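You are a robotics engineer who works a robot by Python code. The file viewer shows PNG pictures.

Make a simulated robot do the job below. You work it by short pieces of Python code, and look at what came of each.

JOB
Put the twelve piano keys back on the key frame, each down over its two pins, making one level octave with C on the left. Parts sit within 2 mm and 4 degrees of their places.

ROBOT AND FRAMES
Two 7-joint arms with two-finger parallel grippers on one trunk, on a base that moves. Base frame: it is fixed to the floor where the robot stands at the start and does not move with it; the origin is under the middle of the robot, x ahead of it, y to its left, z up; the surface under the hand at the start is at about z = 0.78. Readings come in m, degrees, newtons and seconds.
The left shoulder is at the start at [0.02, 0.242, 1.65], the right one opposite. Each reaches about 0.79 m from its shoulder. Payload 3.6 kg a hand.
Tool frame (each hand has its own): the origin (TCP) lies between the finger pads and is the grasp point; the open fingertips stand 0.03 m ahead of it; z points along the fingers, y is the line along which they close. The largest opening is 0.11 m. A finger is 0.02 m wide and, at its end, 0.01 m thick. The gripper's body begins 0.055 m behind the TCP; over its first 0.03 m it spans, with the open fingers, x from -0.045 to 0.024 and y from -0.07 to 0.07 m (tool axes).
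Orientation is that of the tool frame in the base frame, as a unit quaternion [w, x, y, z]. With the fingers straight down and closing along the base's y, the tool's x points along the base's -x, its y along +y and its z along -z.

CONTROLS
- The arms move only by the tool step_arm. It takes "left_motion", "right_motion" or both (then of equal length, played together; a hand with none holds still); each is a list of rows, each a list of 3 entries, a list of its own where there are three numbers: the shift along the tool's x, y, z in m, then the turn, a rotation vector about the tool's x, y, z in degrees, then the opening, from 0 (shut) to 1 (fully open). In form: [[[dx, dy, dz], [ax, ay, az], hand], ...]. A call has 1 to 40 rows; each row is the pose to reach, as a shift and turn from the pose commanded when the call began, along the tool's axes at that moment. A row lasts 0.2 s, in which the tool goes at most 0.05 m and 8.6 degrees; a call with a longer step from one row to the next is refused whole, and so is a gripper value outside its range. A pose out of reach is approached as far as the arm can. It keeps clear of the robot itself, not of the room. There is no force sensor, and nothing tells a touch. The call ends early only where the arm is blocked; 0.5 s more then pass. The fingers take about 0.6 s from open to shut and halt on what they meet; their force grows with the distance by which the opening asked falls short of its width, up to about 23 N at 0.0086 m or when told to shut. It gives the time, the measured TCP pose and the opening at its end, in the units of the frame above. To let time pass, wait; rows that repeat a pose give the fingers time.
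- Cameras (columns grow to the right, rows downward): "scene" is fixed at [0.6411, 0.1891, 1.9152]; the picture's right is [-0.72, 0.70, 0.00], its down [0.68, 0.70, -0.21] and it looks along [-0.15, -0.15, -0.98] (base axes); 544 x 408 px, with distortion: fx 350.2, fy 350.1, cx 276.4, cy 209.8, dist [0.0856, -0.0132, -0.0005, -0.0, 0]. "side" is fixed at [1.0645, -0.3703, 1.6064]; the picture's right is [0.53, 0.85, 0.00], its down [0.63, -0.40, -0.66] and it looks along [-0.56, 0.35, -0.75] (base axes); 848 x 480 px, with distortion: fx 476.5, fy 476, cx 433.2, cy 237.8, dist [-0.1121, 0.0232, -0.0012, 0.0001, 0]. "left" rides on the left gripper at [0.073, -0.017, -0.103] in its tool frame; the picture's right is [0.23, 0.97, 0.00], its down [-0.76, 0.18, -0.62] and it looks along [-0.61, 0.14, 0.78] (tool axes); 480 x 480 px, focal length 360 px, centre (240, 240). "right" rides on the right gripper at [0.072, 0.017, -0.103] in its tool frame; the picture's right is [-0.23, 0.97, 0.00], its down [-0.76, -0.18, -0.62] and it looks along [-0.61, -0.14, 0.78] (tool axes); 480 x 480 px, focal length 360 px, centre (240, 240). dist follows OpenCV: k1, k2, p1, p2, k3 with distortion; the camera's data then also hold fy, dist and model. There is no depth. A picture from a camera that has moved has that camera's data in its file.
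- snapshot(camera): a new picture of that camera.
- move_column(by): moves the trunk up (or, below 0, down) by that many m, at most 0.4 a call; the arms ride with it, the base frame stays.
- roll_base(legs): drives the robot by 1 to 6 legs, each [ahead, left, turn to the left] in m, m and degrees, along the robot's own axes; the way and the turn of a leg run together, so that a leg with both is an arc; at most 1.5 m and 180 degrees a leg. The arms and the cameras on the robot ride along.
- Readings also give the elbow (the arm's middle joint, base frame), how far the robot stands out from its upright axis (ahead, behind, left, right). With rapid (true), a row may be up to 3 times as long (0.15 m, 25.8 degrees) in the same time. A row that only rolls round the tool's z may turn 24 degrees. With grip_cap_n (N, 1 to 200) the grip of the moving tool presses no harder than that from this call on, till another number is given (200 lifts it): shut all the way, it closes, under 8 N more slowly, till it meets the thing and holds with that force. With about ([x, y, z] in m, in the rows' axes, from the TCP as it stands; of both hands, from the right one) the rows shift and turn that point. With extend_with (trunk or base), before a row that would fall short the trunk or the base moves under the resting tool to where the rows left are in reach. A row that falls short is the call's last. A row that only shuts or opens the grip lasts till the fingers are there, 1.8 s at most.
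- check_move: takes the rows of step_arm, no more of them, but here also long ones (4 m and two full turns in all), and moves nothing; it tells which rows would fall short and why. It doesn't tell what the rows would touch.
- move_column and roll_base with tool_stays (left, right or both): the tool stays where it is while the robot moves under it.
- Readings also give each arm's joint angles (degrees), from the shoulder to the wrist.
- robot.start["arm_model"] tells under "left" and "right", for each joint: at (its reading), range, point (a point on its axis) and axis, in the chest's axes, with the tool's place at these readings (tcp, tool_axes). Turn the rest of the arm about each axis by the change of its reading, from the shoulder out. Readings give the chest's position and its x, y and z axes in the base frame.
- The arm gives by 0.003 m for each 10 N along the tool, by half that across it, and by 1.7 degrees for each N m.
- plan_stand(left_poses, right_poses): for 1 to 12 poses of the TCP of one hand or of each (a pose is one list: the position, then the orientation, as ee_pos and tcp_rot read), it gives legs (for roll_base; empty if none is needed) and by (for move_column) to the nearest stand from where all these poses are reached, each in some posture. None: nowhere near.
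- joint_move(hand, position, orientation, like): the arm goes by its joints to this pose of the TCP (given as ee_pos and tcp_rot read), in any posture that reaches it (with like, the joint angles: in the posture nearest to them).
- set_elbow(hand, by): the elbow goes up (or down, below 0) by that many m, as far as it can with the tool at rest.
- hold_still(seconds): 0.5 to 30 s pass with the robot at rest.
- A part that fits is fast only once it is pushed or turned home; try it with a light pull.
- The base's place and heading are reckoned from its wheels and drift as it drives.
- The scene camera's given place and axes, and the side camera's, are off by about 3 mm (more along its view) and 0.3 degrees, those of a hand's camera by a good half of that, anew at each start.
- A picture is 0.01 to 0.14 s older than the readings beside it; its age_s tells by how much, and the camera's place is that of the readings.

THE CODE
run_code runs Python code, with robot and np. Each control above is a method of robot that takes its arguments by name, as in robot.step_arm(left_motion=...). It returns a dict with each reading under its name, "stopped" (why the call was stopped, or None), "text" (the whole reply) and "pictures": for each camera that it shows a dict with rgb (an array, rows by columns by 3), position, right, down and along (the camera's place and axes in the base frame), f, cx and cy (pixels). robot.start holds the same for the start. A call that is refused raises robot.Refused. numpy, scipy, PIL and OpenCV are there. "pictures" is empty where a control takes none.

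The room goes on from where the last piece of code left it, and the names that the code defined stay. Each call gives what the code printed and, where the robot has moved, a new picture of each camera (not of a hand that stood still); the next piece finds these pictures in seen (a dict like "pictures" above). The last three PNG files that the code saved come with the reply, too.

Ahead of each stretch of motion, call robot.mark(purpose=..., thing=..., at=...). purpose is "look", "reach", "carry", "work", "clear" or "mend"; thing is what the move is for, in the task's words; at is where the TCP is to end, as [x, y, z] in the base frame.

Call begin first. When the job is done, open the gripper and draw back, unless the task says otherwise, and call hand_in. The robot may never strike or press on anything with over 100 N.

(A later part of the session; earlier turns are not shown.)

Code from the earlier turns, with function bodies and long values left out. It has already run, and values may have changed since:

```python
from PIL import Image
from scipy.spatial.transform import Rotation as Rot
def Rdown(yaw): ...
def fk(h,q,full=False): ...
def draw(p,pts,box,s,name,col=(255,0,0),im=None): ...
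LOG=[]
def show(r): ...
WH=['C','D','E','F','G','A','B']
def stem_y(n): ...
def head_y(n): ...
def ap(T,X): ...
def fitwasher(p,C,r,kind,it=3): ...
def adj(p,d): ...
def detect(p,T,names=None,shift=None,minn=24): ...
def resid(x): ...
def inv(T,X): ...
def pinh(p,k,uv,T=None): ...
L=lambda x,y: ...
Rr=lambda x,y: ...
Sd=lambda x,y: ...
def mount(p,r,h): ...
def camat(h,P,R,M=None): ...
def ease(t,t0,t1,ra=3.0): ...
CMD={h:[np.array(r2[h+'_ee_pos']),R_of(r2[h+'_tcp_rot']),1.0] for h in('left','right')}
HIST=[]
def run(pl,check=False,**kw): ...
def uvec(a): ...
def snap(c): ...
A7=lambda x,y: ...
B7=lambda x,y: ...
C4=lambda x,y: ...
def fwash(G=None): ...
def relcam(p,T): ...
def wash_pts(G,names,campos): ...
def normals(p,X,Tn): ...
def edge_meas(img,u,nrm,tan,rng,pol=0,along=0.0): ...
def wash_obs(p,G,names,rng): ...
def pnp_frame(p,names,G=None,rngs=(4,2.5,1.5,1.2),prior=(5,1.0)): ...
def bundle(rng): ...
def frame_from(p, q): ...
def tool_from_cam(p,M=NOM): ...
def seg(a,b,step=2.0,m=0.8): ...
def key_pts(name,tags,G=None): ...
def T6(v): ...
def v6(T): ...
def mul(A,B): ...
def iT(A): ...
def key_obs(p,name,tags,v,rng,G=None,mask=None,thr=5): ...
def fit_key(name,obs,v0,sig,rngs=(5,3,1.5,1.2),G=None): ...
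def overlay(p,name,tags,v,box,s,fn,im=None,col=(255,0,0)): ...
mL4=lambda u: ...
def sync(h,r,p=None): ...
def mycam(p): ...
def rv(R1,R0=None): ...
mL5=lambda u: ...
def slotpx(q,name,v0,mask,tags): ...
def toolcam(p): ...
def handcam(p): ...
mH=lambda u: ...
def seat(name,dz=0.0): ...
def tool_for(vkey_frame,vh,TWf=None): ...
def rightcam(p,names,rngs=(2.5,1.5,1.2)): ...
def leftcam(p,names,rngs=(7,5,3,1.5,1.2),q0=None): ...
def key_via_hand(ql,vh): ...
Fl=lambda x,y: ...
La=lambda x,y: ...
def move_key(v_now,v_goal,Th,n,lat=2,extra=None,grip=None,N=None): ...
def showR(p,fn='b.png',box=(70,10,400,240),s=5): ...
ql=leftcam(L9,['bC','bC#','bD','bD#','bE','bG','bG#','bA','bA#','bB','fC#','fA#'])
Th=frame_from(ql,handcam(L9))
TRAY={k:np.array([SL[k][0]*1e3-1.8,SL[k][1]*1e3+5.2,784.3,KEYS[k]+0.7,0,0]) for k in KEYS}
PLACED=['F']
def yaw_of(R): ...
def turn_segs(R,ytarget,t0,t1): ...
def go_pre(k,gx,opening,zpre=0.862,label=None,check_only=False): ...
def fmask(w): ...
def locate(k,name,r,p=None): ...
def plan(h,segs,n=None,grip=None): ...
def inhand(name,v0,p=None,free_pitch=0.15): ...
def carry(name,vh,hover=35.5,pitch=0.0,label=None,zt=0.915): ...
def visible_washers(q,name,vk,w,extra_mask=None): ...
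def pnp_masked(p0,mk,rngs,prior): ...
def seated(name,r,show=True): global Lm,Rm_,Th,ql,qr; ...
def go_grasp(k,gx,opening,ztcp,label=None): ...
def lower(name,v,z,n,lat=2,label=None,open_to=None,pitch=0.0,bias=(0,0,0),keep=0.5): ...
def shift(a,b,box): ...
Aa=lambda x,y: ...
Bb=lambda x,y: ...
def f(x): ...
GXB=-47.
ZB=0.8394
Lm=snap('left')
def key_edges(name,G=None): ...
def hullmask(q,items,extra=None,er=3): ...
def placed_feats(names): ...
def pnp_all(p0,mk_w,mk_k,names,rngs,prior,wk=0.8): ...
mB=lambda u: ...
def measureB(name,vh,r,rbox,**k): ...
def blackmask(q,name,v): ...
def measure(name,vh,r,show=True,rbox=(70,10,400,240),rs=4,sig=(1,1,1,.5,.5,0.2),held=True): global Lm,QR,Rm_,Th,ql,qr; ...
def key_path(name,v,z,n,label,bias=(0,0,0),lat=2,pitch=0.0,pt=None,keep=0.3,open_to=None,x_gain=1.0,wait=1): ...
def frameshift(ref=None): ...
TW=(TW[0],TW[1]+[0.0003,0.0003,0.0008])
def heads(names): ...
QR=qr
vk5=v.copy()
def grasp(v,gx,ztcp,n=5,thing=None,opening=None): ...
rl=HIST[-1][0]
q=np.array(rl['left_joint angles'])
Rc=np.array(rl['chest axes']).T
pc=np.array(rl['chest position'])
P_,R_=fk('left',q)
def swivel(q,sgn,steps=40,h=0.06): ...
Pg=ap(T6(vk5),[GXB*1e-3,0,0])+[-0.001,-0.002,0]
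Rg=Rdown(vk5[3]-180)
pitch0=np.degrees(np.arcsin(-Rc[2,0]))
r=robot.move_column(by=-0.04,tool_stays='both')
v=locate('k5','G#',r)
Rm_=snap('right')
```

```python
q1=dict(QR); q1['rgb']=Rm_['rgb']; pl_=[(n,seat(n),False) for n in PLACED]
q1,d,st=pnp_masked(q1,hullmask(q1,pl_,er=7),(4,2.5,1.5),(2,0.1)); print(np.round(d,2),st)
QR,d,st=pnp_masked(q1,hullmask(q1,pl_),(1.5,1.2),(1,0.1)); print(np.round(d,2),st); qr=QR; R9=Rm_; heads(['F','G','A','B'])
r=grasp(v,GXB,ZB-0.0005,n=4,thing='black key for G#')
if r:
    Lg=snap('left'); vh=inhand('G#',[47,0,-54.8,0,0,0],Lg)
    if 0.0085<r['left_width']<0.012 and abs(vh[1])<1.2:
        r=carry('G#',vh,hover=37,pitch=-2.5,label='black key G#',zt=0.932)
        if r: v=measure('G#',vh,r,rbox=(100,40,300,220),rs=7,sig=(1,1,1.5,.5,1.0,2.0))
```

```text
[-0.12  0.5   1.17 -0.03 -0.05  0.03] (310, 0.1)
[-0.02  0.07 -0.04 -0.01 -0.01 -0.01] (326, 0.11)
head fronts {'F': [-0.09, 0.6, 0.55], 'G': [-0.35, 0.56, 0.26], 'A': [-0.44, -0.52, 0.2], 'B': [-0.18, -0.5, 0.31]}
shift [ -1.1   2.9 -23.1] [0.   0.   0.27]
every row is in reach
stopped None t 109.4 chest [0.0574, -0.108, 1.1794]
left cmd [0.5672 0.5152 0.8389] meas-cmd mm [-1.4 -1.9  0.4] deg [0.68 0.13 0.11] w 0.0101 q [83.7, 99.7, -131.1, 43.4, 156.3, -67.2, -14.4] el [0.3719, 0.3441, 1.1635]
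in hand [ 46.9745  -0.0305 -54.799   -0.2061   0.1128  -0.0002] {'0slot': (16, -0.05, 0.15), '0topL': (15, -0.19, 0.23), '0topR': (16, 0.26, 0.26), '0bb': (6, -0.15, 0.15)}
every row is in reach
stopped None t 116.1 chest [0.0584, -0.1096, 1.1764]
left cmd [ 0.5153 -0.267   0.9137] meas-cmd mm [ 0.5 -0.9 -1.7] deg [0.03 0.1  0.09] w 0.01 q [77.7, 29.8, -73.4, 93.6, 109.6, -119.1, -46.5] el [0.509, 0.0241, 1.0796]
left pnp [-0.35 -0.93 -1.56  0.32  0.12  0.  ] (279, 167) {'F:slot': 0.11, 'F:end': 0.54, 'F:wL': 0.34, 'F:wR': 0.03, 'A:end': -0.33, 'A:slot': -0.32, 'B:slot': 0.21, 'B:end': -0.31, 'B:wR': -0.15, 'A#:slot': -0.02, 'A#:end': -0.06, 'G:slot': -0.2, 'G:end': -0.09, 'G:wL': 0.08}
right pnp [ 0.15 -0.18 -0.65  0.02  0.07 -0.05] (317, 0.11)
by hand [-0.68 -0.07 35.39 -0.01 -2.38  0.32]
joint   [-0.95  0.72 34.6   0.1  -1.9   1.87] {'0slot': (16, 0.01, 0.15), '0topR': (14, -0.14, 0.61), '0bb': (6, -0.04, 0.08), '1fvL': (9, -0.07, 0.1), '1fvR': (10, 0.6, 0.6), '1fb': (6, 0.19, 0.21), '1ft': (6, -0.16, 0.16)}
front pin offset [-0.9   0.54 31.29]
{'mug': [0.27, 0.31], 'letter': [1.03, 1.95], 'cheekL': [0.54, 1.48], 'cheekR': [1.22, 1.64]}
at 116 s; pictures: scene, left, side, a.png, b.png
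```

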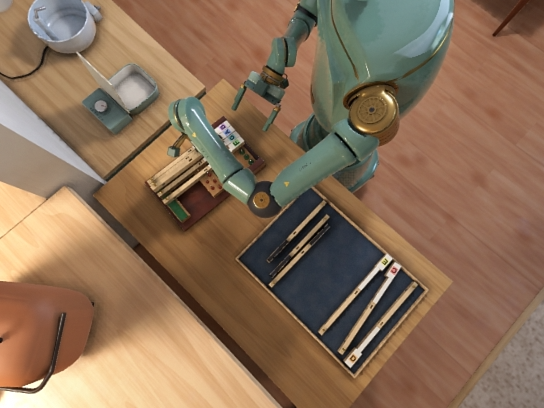

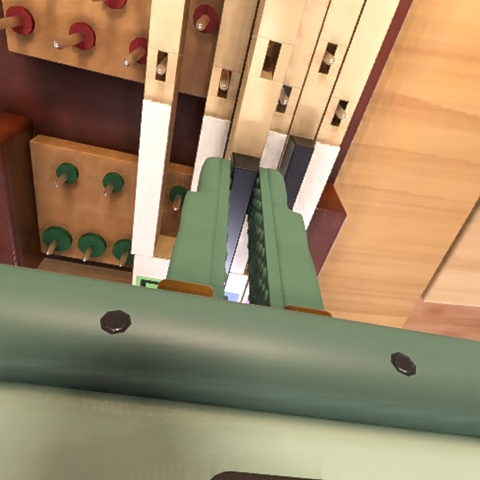

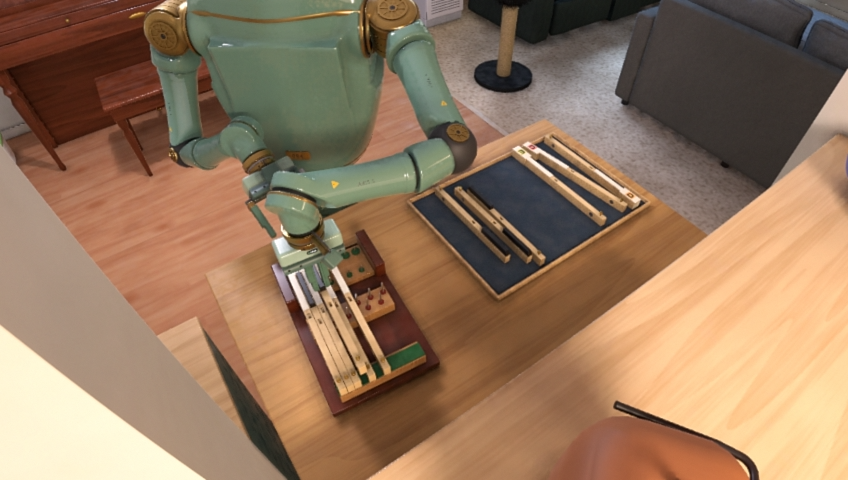

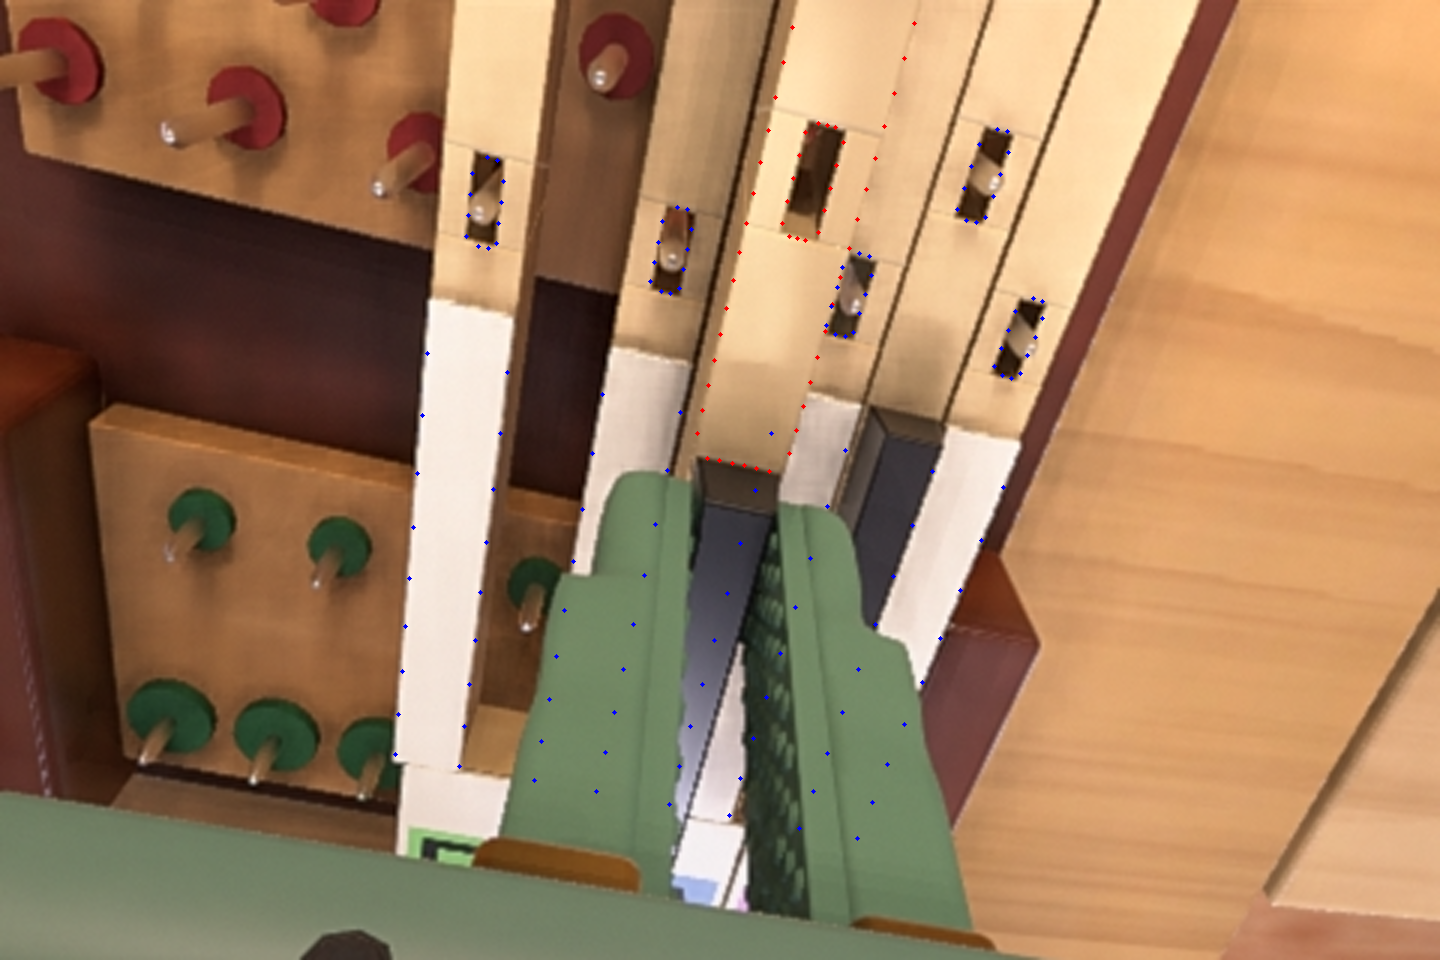

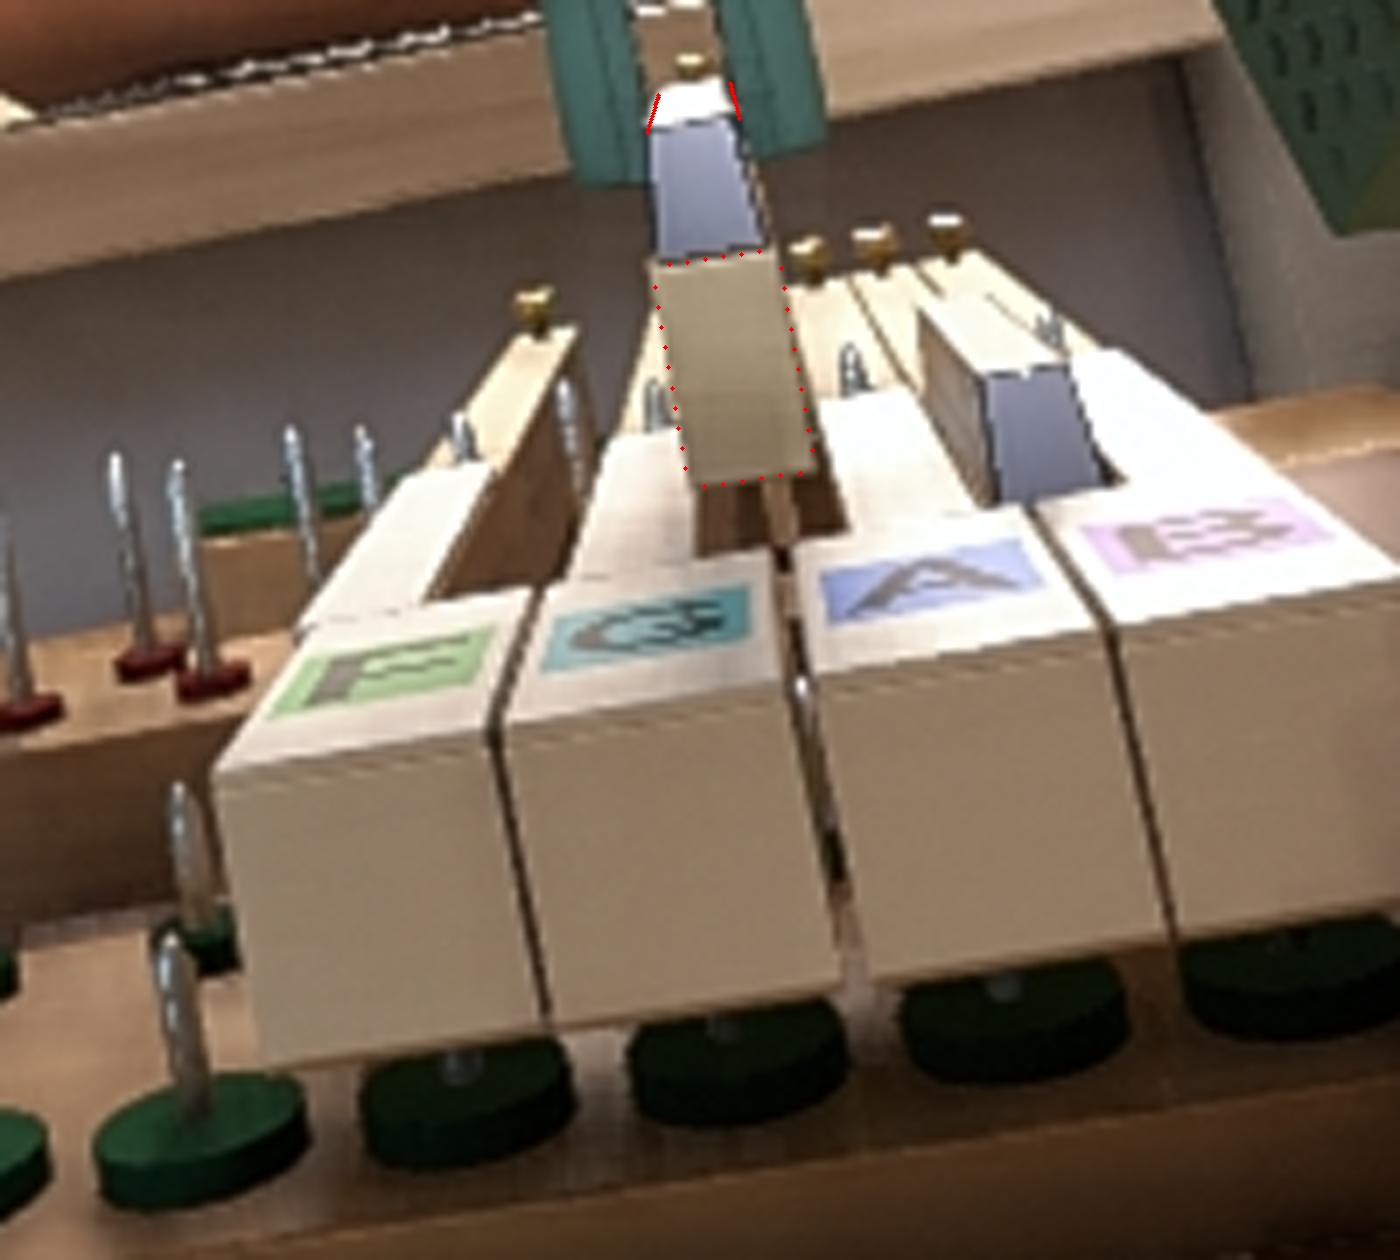

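```python
def measure(name,vh,r,show=True,rbox=(70,10,400,240),rs=4,sig=(1,1,1,.5,.5,0.2),held=True):
    global ql,qr,Th,Lm,Rm_,QR
    Lm=snap('left'); Rm_=snap('right'); q0=relcam(mycam(Lm),TW); hc=handcam(Lm)
    vk=v6(mul(frame_from(q0,hc),T6(vh))) if held else seat(name); fm=fmask(r['left_width']*1e3)
    pl_=[(n,seat(n),False) for n in PLACED]
    ql,d,st,info=pnp_all(q0,hullmask(q0,pl_+[(name,vk,False)],fm),hullmask(q0,[(n,seat(n),True) for n in PLACED]+[(name,vk,False)],fm),PLACED,(6,4,2,1.2),(3,0.3))
    print('left pnp',np.round(d,2),st,{str(a):b for a,b in info.items()})
    Th=frame_from(ql,hc); v0=v6(mul(Th,T6(vh))) if held else seat(name)
    q1=dict(QR); q1['rgb']=Rm_['rgb']
    qr,d,st=pnp_masked(q1,hullmask(q1,pl_+[(name,v0,False)],er=5),(3,2,1.5,1.2),(1.0,0.08)); print('right pnp',np.round(d,2),st)
    if held: print('by hand',np.round(v0-seat(name),2))
    rt_=['fvL','fvR','ft','fb']; lt=['slot','topR'] if name in WH else (['slot','bb'] if held else ['slot','bb','topL','topR'])
    if name not in WH and not held: rt_=['btL','btR']
    v,info=fit_key(name,[(ql,lt,mH if name in WH else mB),(qr,rt_,blackmask(qr,name,v0) if name not in WH else None)],v0,sig,rngs=(3,1.5,1.2))
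    xf=-0.133 if name in WH else -0.1; oo=head_y(name)-stem_y(name)
    print('joint  ',np.round(v-seat(name),2),info); print('front pin offset',np.round((ap(T6(v),[xf,oo,0])-ap(T6(seat(name)),[xf,oo,0]))*1e3,2))
    if show:
        c=overlay(ql,name,['slot','topL','topR','wb','bb'],v,(0,0,480,320),3,'a.png'); draw(ql,placed_feats(PLACED)[0][::2],(0,0,480,320),3,'a.png',(0,0,255),c)
        c=overlay(qr,name,rt_+['btL','btR'],v,rbox,rs,'b.png'); Image.fromarray(c[::-1,::-1].copy()).save('b.png')
    frameshift()
    return v
QR=qr
v=measure('G#',vh,r,show=False,sig=(1,1,1.5,.5,1.0,2.0)); vh=v6(mul(iT(Th),T6(v))); print(vh)
r=key_path('G#',v,22,6,'black key G#',bias=(-0.1,-0.2,-0.12),lat=3,pitch=-2.3,keep=0.1)
RB=(100,40,300,220); v=measure('G#',vh,r,rbox=RB,rs=7,sig=(1,1,1.0,.5,0.7,1.0))
```

```text
left pnp [-0.35 -0.95 -1.59  0.32  0.12  0.01] (280, 167) {'F:slot': 0.11, 'F:end': 0.54, 'F:wL': 0.34, 'F:wR': 0.02, 'A:end': -0.33, 'A:slot': -0.32, 'B:slot': 0.23, 'B:end': -0.3, 'B:wR': -0.14, 'A#:slot': -0.01, 'A#:end': -0.06, 'G:slot': -0.2, 'G:end': -0.09, 'G:wL': 0.08}
right pnp [ 0.06 -0.05 -0.01  0.    0.    0.01] (307, 0.1)
by hand [-0.68 -0.07 35.36 -0.01 -2.38  0.32]
joint   [-0.93  0.58 34.65  0.03 -1.93  1.51] {'0slot': (16, 0.0, 0.2), '0bb': (6, -0.02, 0.07), '1fvL': (10, 0.01, 0.09), '1fvR': (10, 0.32, 0.52), '1fb': (6, 0.2, 0.21), '1ft': (6, -0.13, 0.13)}
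front pin offset [-0.87  0.52 31.29]
{'mug': [0.26, 0.33], 'letter': [1.05, 1.94], 'cheekL': [0.55, 1.46], 'cheekR': [1.21, 1.64]}
[ 46.7005   0.6098 -55.5035  -0.1681   0.5663   1.1881]
change [  0.83  -0.78 -12.65  -0.15  -0.37  -1.36]
stopped None t 117.6 chest [0.0585, -0.1095, 1.1764]
left cmd [ 0.5159 -0.2665  0.9007] meas-cmd mm [-0.1 -2.  -3.4] deg [0.26 0.21 0.27] w 0.01 q [75.4, 30.0, -72.7, 93.7, 106.0, -116.7, -48.2] el [0.5094, 0.0251, 1.0669]
left pnp [-0.4  -1.94 -1.84  0.6   0.11  0.28] (265, 167) {'F:slot': 0.1, 'F:end': 0.51, 'F:wL': 0.29, 'F:wR': 0.03, 'A:slot': -0.26, 'A:end': -0.34, 'B:slot': 0.11, 'B:end': -0.27, 'B:wR': -0.17, 'A#:slot': 0.07, 'A#:end': -0.03, 'G:slot': -0.21, 'G:end': -0.14, 'G:wL': 0.07}
right pnp [ 0.01  0.02 -0.06  0.   -0.    0.02] (306, 0.11)
by hand [-0.   -0.59 21.64  0.14 -2.31  0.43]
joint   [-0.05 -0.75 21.51  0.19 -2.27  0.02] {'0slot': (16, 0.0, 0.17), '0bb': (6, -0.04, 0.04), '1fvL': (7, -0.1, 0.18), '1fvR': (7, 0.28, 0.28), '1ft': (6, -0.01, 0.13)}
front pin offset [ 0.03 -1.08 17.55]
{'mug': [0.24, 0.39], 'letter': [0.85, 1.97], 'cheekL': [0.49, 1.51], 'cheekR': [0.96, 1.67]}
at 118 s; pictures: scene, left, side, a.png, b.png
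```

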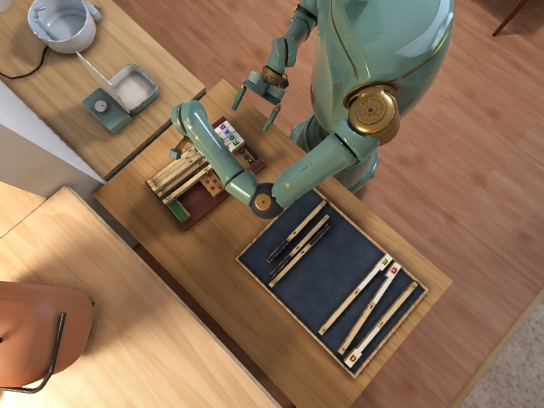

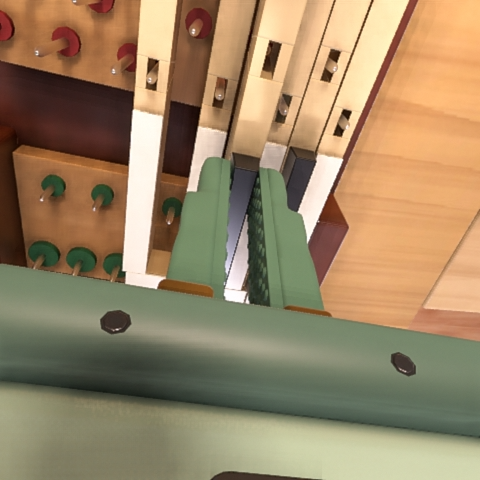

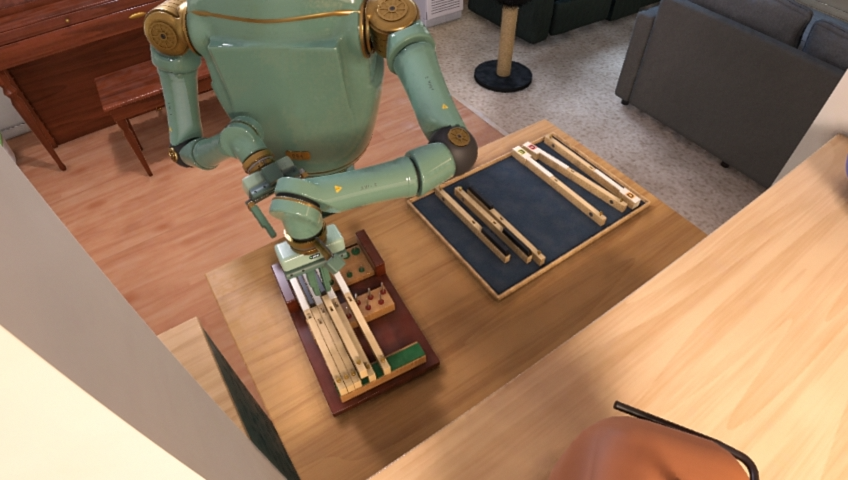

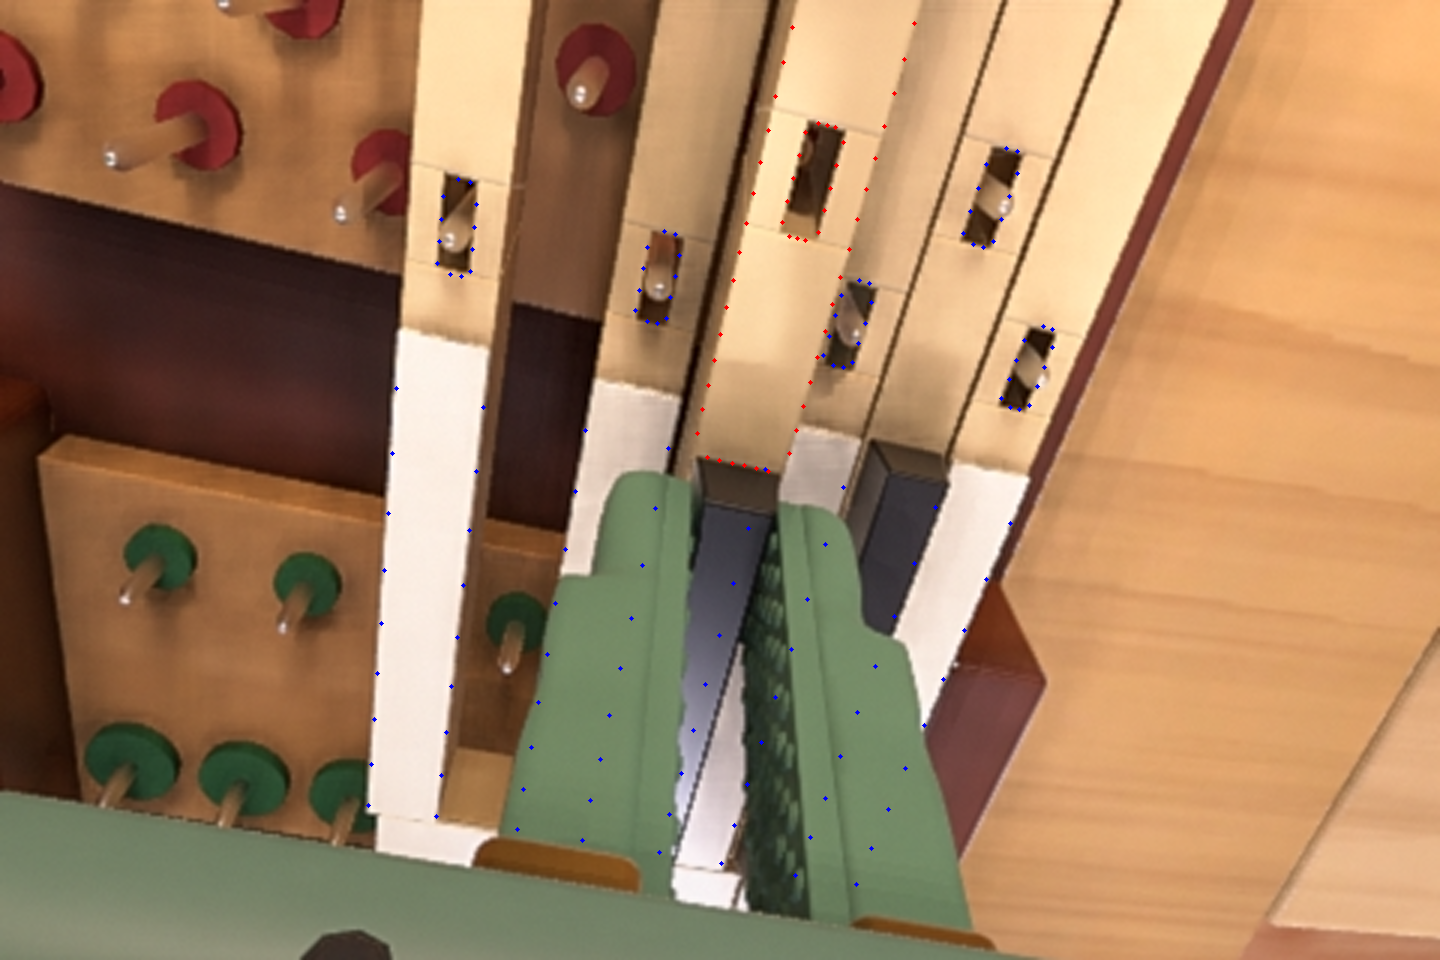

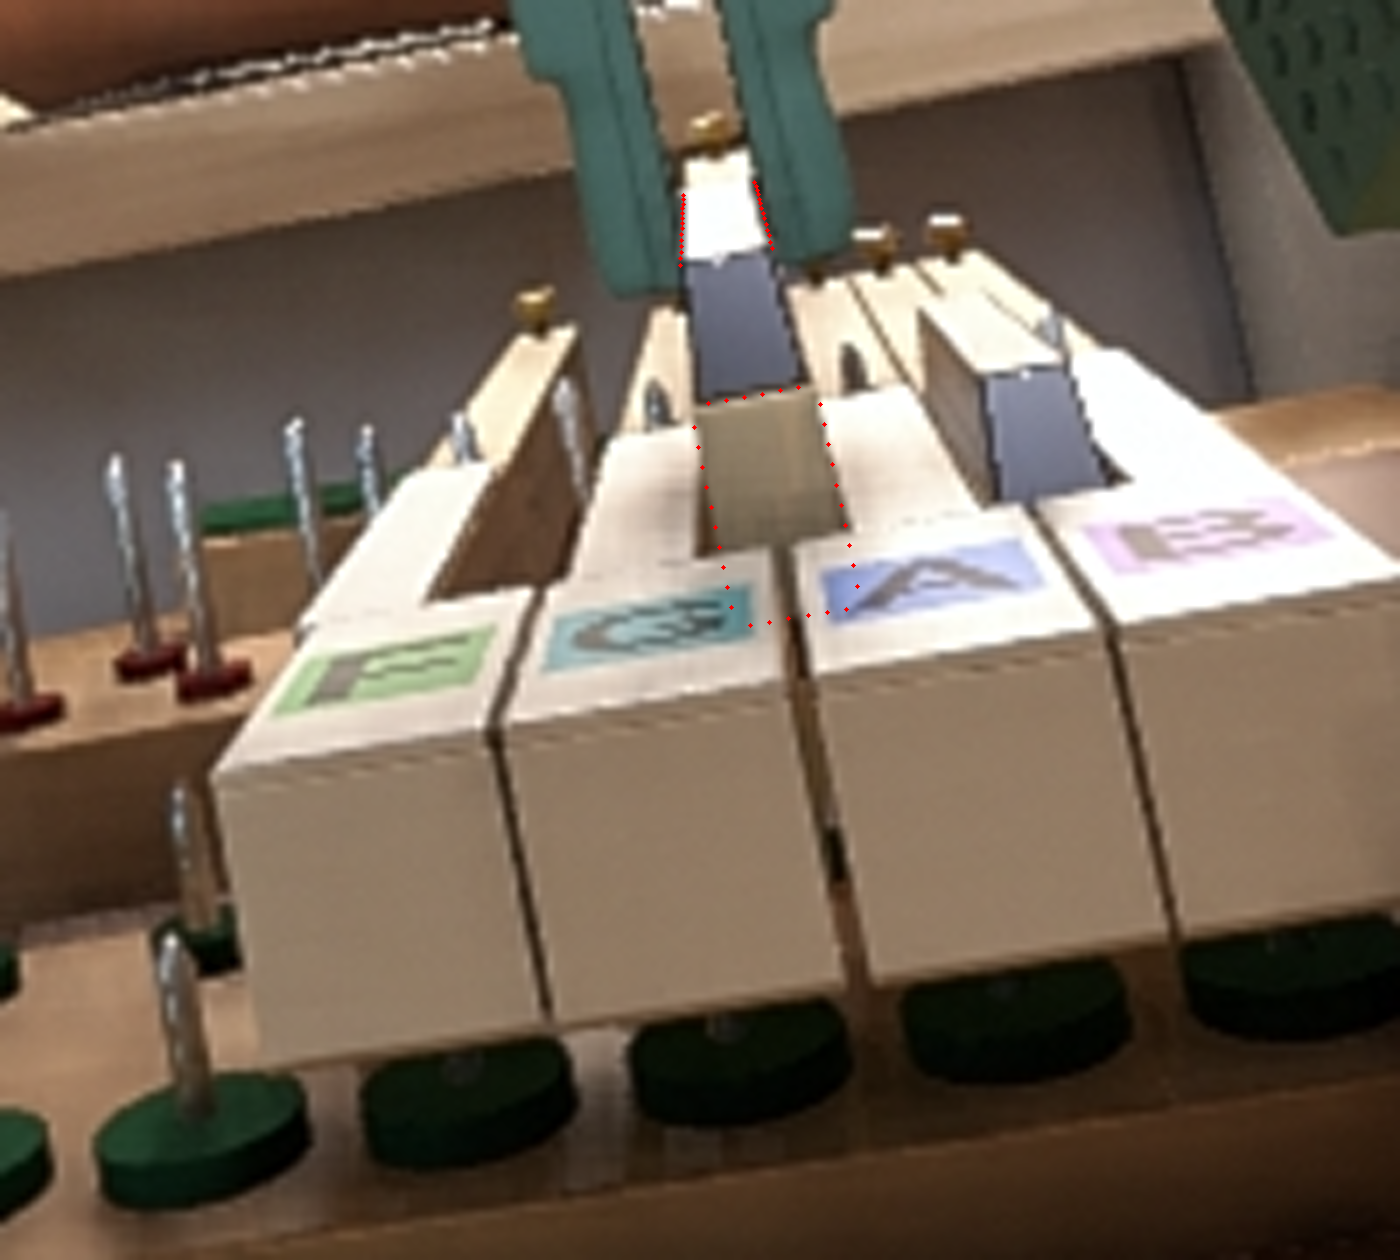

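```python
r=key_path('G#',v,1.0,7,'black key G#',bias=(0,-0.2,-0.1),pt=(3,7),open_to=16.5,x_gain=0.7)
v=measure('G#',vh,r,rbox=RB,rs=7,held=False,sig=(1,1,1.0,.5,0.7,1.0))
```

```text
change [  0.03   0.55 -20.51  -0.29   2.27  -0.01]
stopped None t 120.0 chest [0.0584, -0.1096, 1.1764]
left cmd [ 0.5182 -0.266   0.8821] meas-cmd mm [-0.1 -3.1 -3.4] deg [ 0.2  -0.12  0.1 ] w 0.017 q [73.0, 29.6, -71.8, 91.1, 104.4, -114.3, -52.5] el [0.5019, 0.0245, 1.0582]
left pnp [-0.74 -1.74 -2.02  0.41 -0.05  0.05] (191, 154) {'F:slot': 0.1, 'F:end': 0.53, 'F:wL': 0.31, 'F:wR': 0.02, 'A:slot': -0.31, 'A:end': -0.31, 'B:slot': 0.24, 'B:end': -0.22, 'B:wR': -0.02, 'A#:slot': 0.12, 'A#:end': -0.01, 'G:slot': -0.19, 'G:end': -0.13}
right pnp [-0.    0.05 -0.1   0.01 -0.01 -0.01] (305, 0.11)
joint   [ 0.24 -1.3   0.61 -0.21 -0.42 -2.36] {'0slot': (16, 0.04, 0.24), '0topL': (15, -0.06, 0.06), '0topR': (15, 0.15, 0.15), '0bb': (6, 0.03, 0.13), '1btL': (14, 0.22, 0.23), '1btR': (14, -0.28, 0.33)}
front pin offset [ 0.24 -0.93 -0.13]
{'mug': [0.31, 0.34], 'letter': [1.09, 2.08], 'cheekL': [0.53, 1.55], 'cheekR': [1.27, 1.87]}
at 120 s; pictures: scene, left, side, a.png, b.png
```

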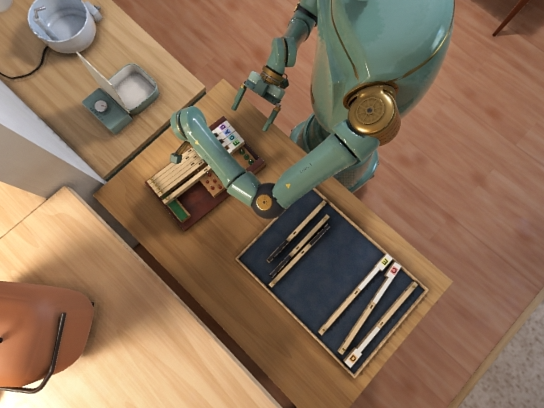

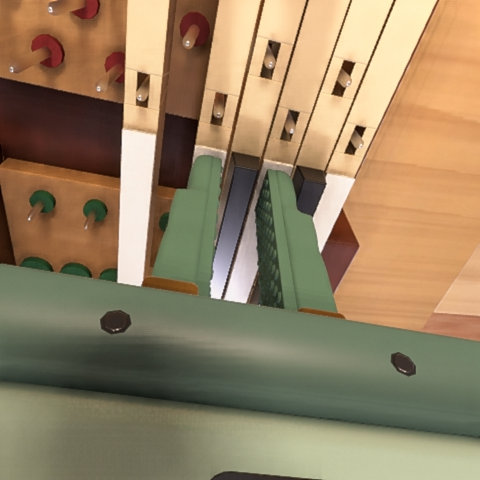

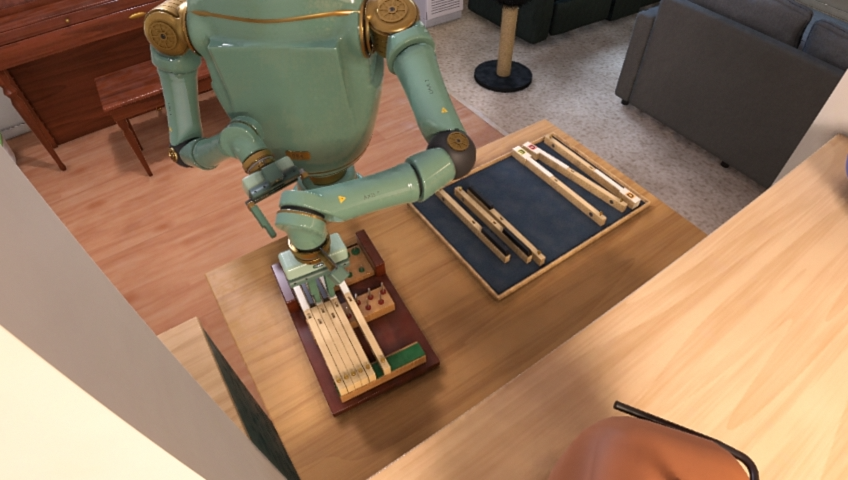

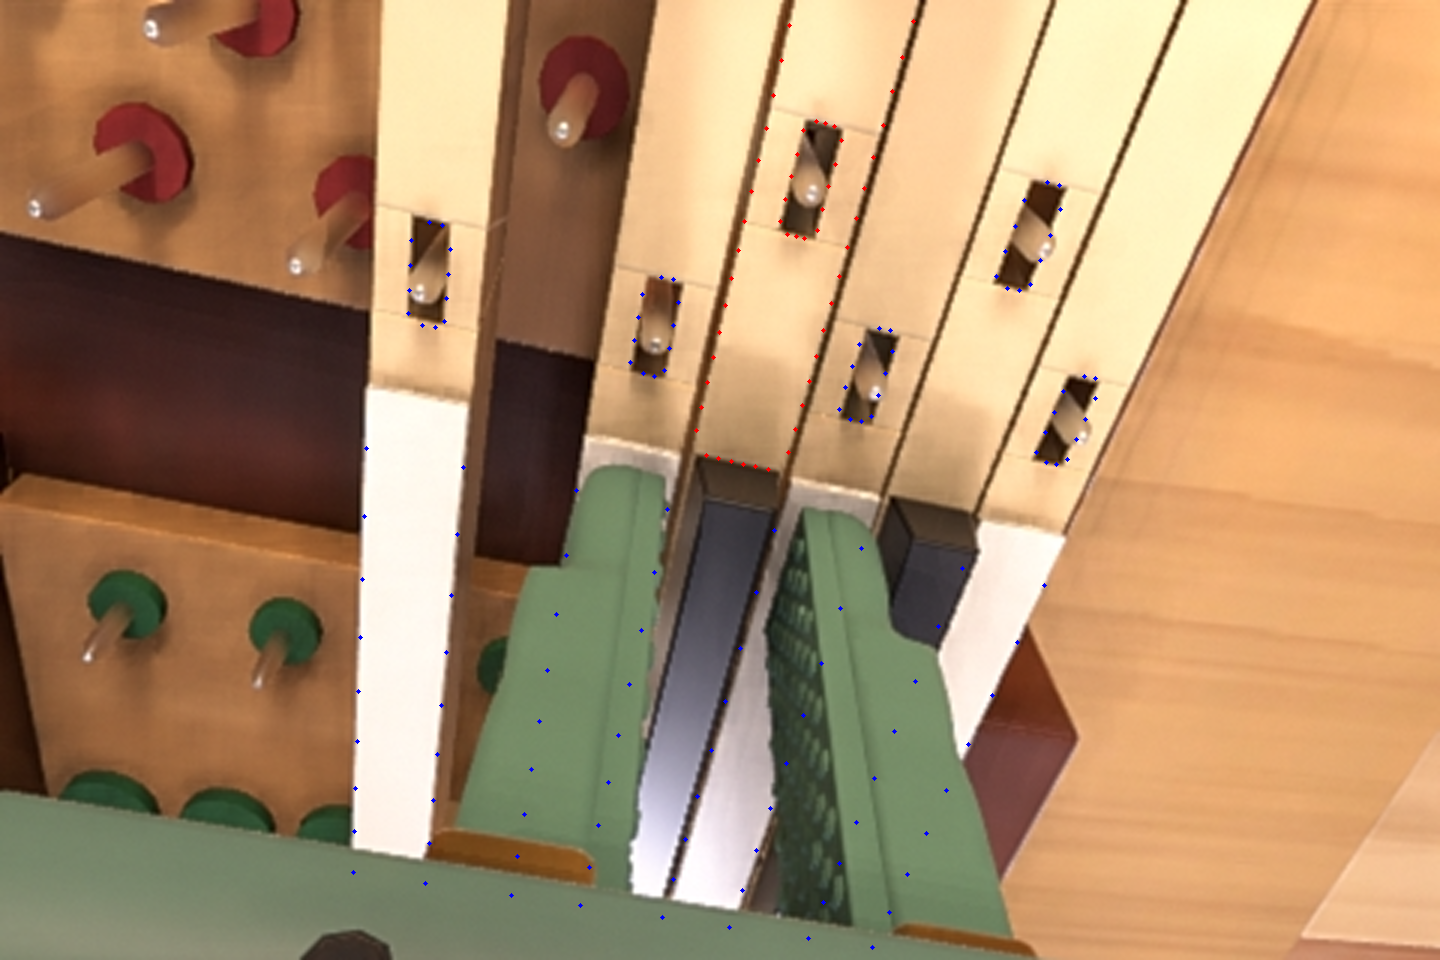

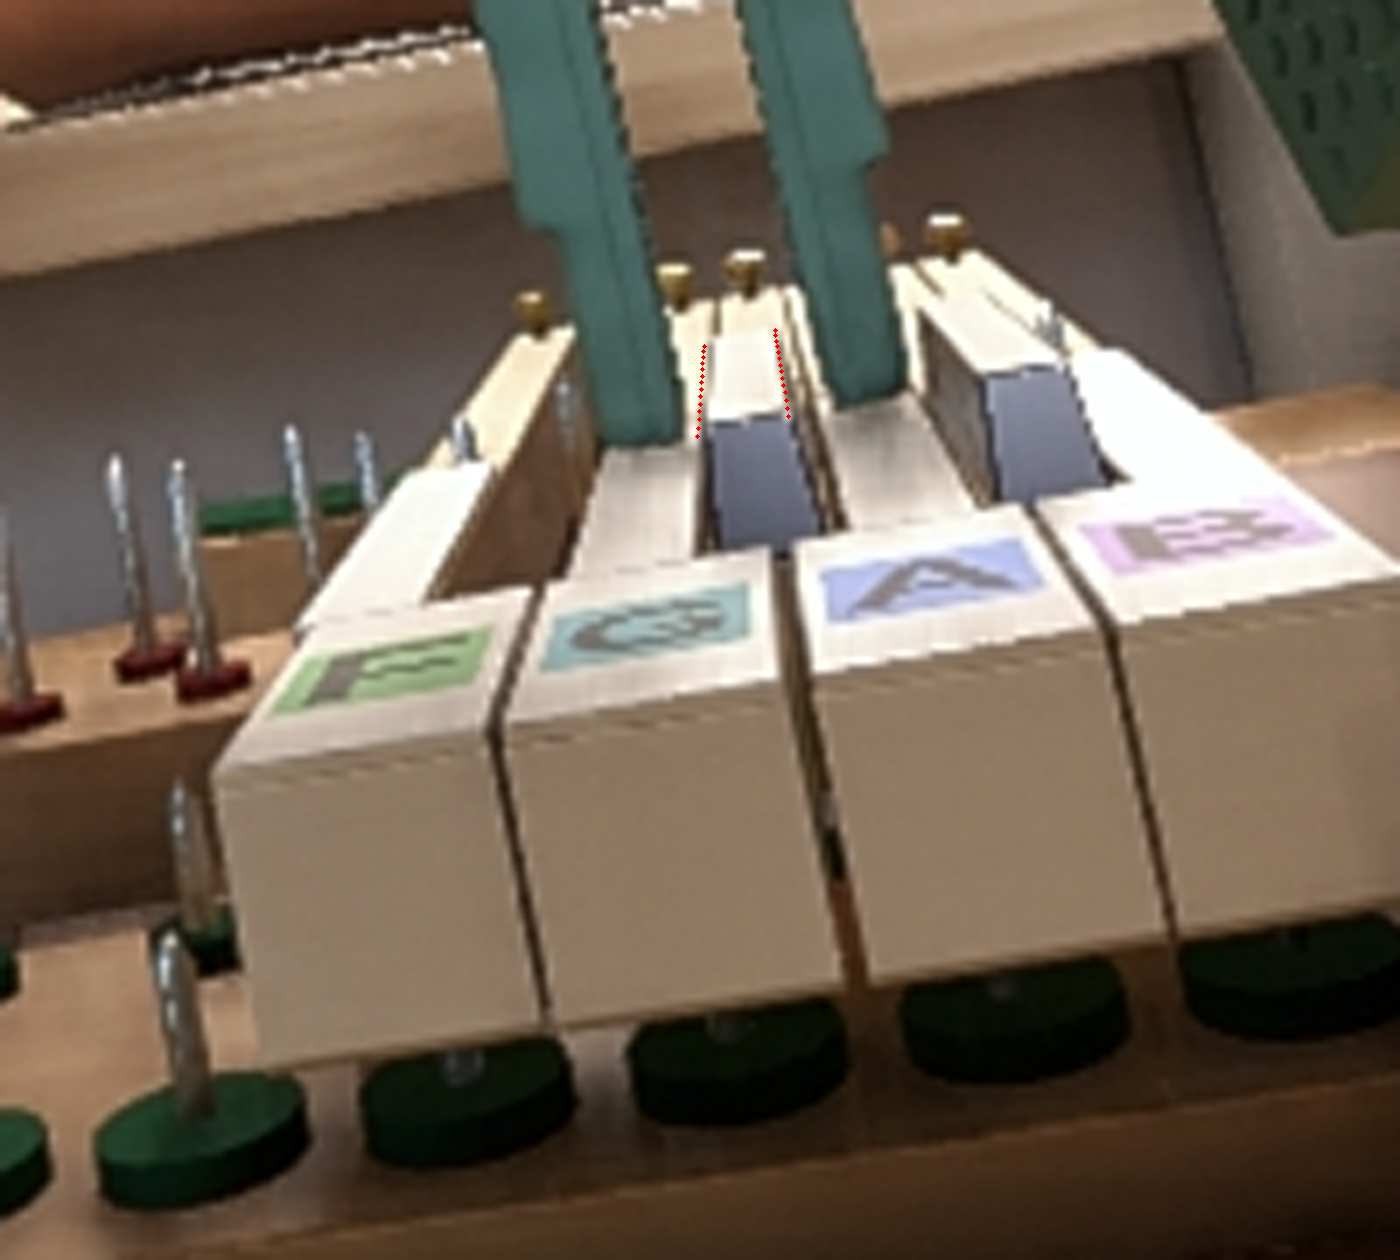

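```python
PLACED.append('G#'); QR=qr
TW=(TW[0],TW[1]+[0.0003,0.0003,0.001])
TRAY['E'][1]+=0.8
r=go_grasp('E',-26,28,0.8308)
if r:
    Lg=snap('left'); vh=inhand('E',[26,0,-46.5,0,0,0],Lg); qe=mycam(Lg)
    if 0.010<r['left_width']<0.014 and abs(vh[1])<1:
        r=carry('E',vh,hover=38,pitch=-2.5,zt=0.928)
        if r: v=measure('E',vh,r,sig=(1,1,1.5,.5,.7,.7))
```

```text
every row is in reach
stopped None t 126.1 chest [0.0584, -0.1092, 1.1762]
left cmd [0.4444 0.3715 0.8308] meas-cmd mm [-1.4 -2.9  0.6] deg [0.23 0.   0.25] w 0.0123 q [68.7, 125.8, -113.9, 107.7, 107.0, -45.1, -153.9] el [0.2596, 0.3742, 1.2438]
in hand [ 26.0067   0.2358 -46.4996   0.1581  -0.0403  -0.0001] {'0slot': (11, -0.13, 0.2), '0topL': (15, -0.12, 0.12), '0topR': (15, 0.13, 0.13), '0wb': (6, 0.02, 0.04)}
every row is in reach
stopped None t 131.2 chest [0.0584, -0.1095, 1.1767]
left cmd [ 0.52   -0.212   0.9083] meas-cmd mm [-1.6 -2.8 -1. ] deg [0.25 0.17 0.12] w 0.0122 q [67.0, 36.7, -61.5, 103.4, 110.5, -128.8, -43.5] el [0.5011, 0.0705, 1.0484]
left pnp [-1.7  -1.42  0.28  0.19  0.21  0.1 ] (199, 176) {'F:slot': 0.16, 'F:wR': 0.07, 'A:slot': -0.17, 'A:end': -0.31, 'A:wR': -0.71, 'B:slot': 0.36, 'B:end': -0.25, 'B:wR': -0.14, 'A#:slot': 0.23, 'A#:end': -0.03, 'G:slot': 0.02, 'G:end': -0.09, 'G:wL': 0.11, 'G:wR': -0.04, 'G#:slot': -0.23, 'G#:end': 0.05}
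right pnp [ 0.03 -0.06  0.09  0.    0.    0.02] (251, 0.09)
by hand [-2.22 -0.98 38.38  0.09 -2.29  0.2 ]
joint   [-3.47 -1.09 37.34 -0.37 -1.85  0.29] {'0slot': (16, 0.04, 0.22), '0topR': (16, 0.01, 0.22), '1fvL': (10, 0.02, 0.07), '1fvR': (9, -0.02, 0.37), '1ft': (8, -0.07, 0.16), '1fb': (8, -0.23, 0.7)}
front pin offset [-3.38 -0.23 33.06]
{'mug': [0.26, 0.3], 'letter': [1.02, 1.9], 'cheekL': [0.65, 1.31], 'cheekR': [1.19, 1.57]}
at 131 s; pictures: scene, left, side, a.png, b.png
```

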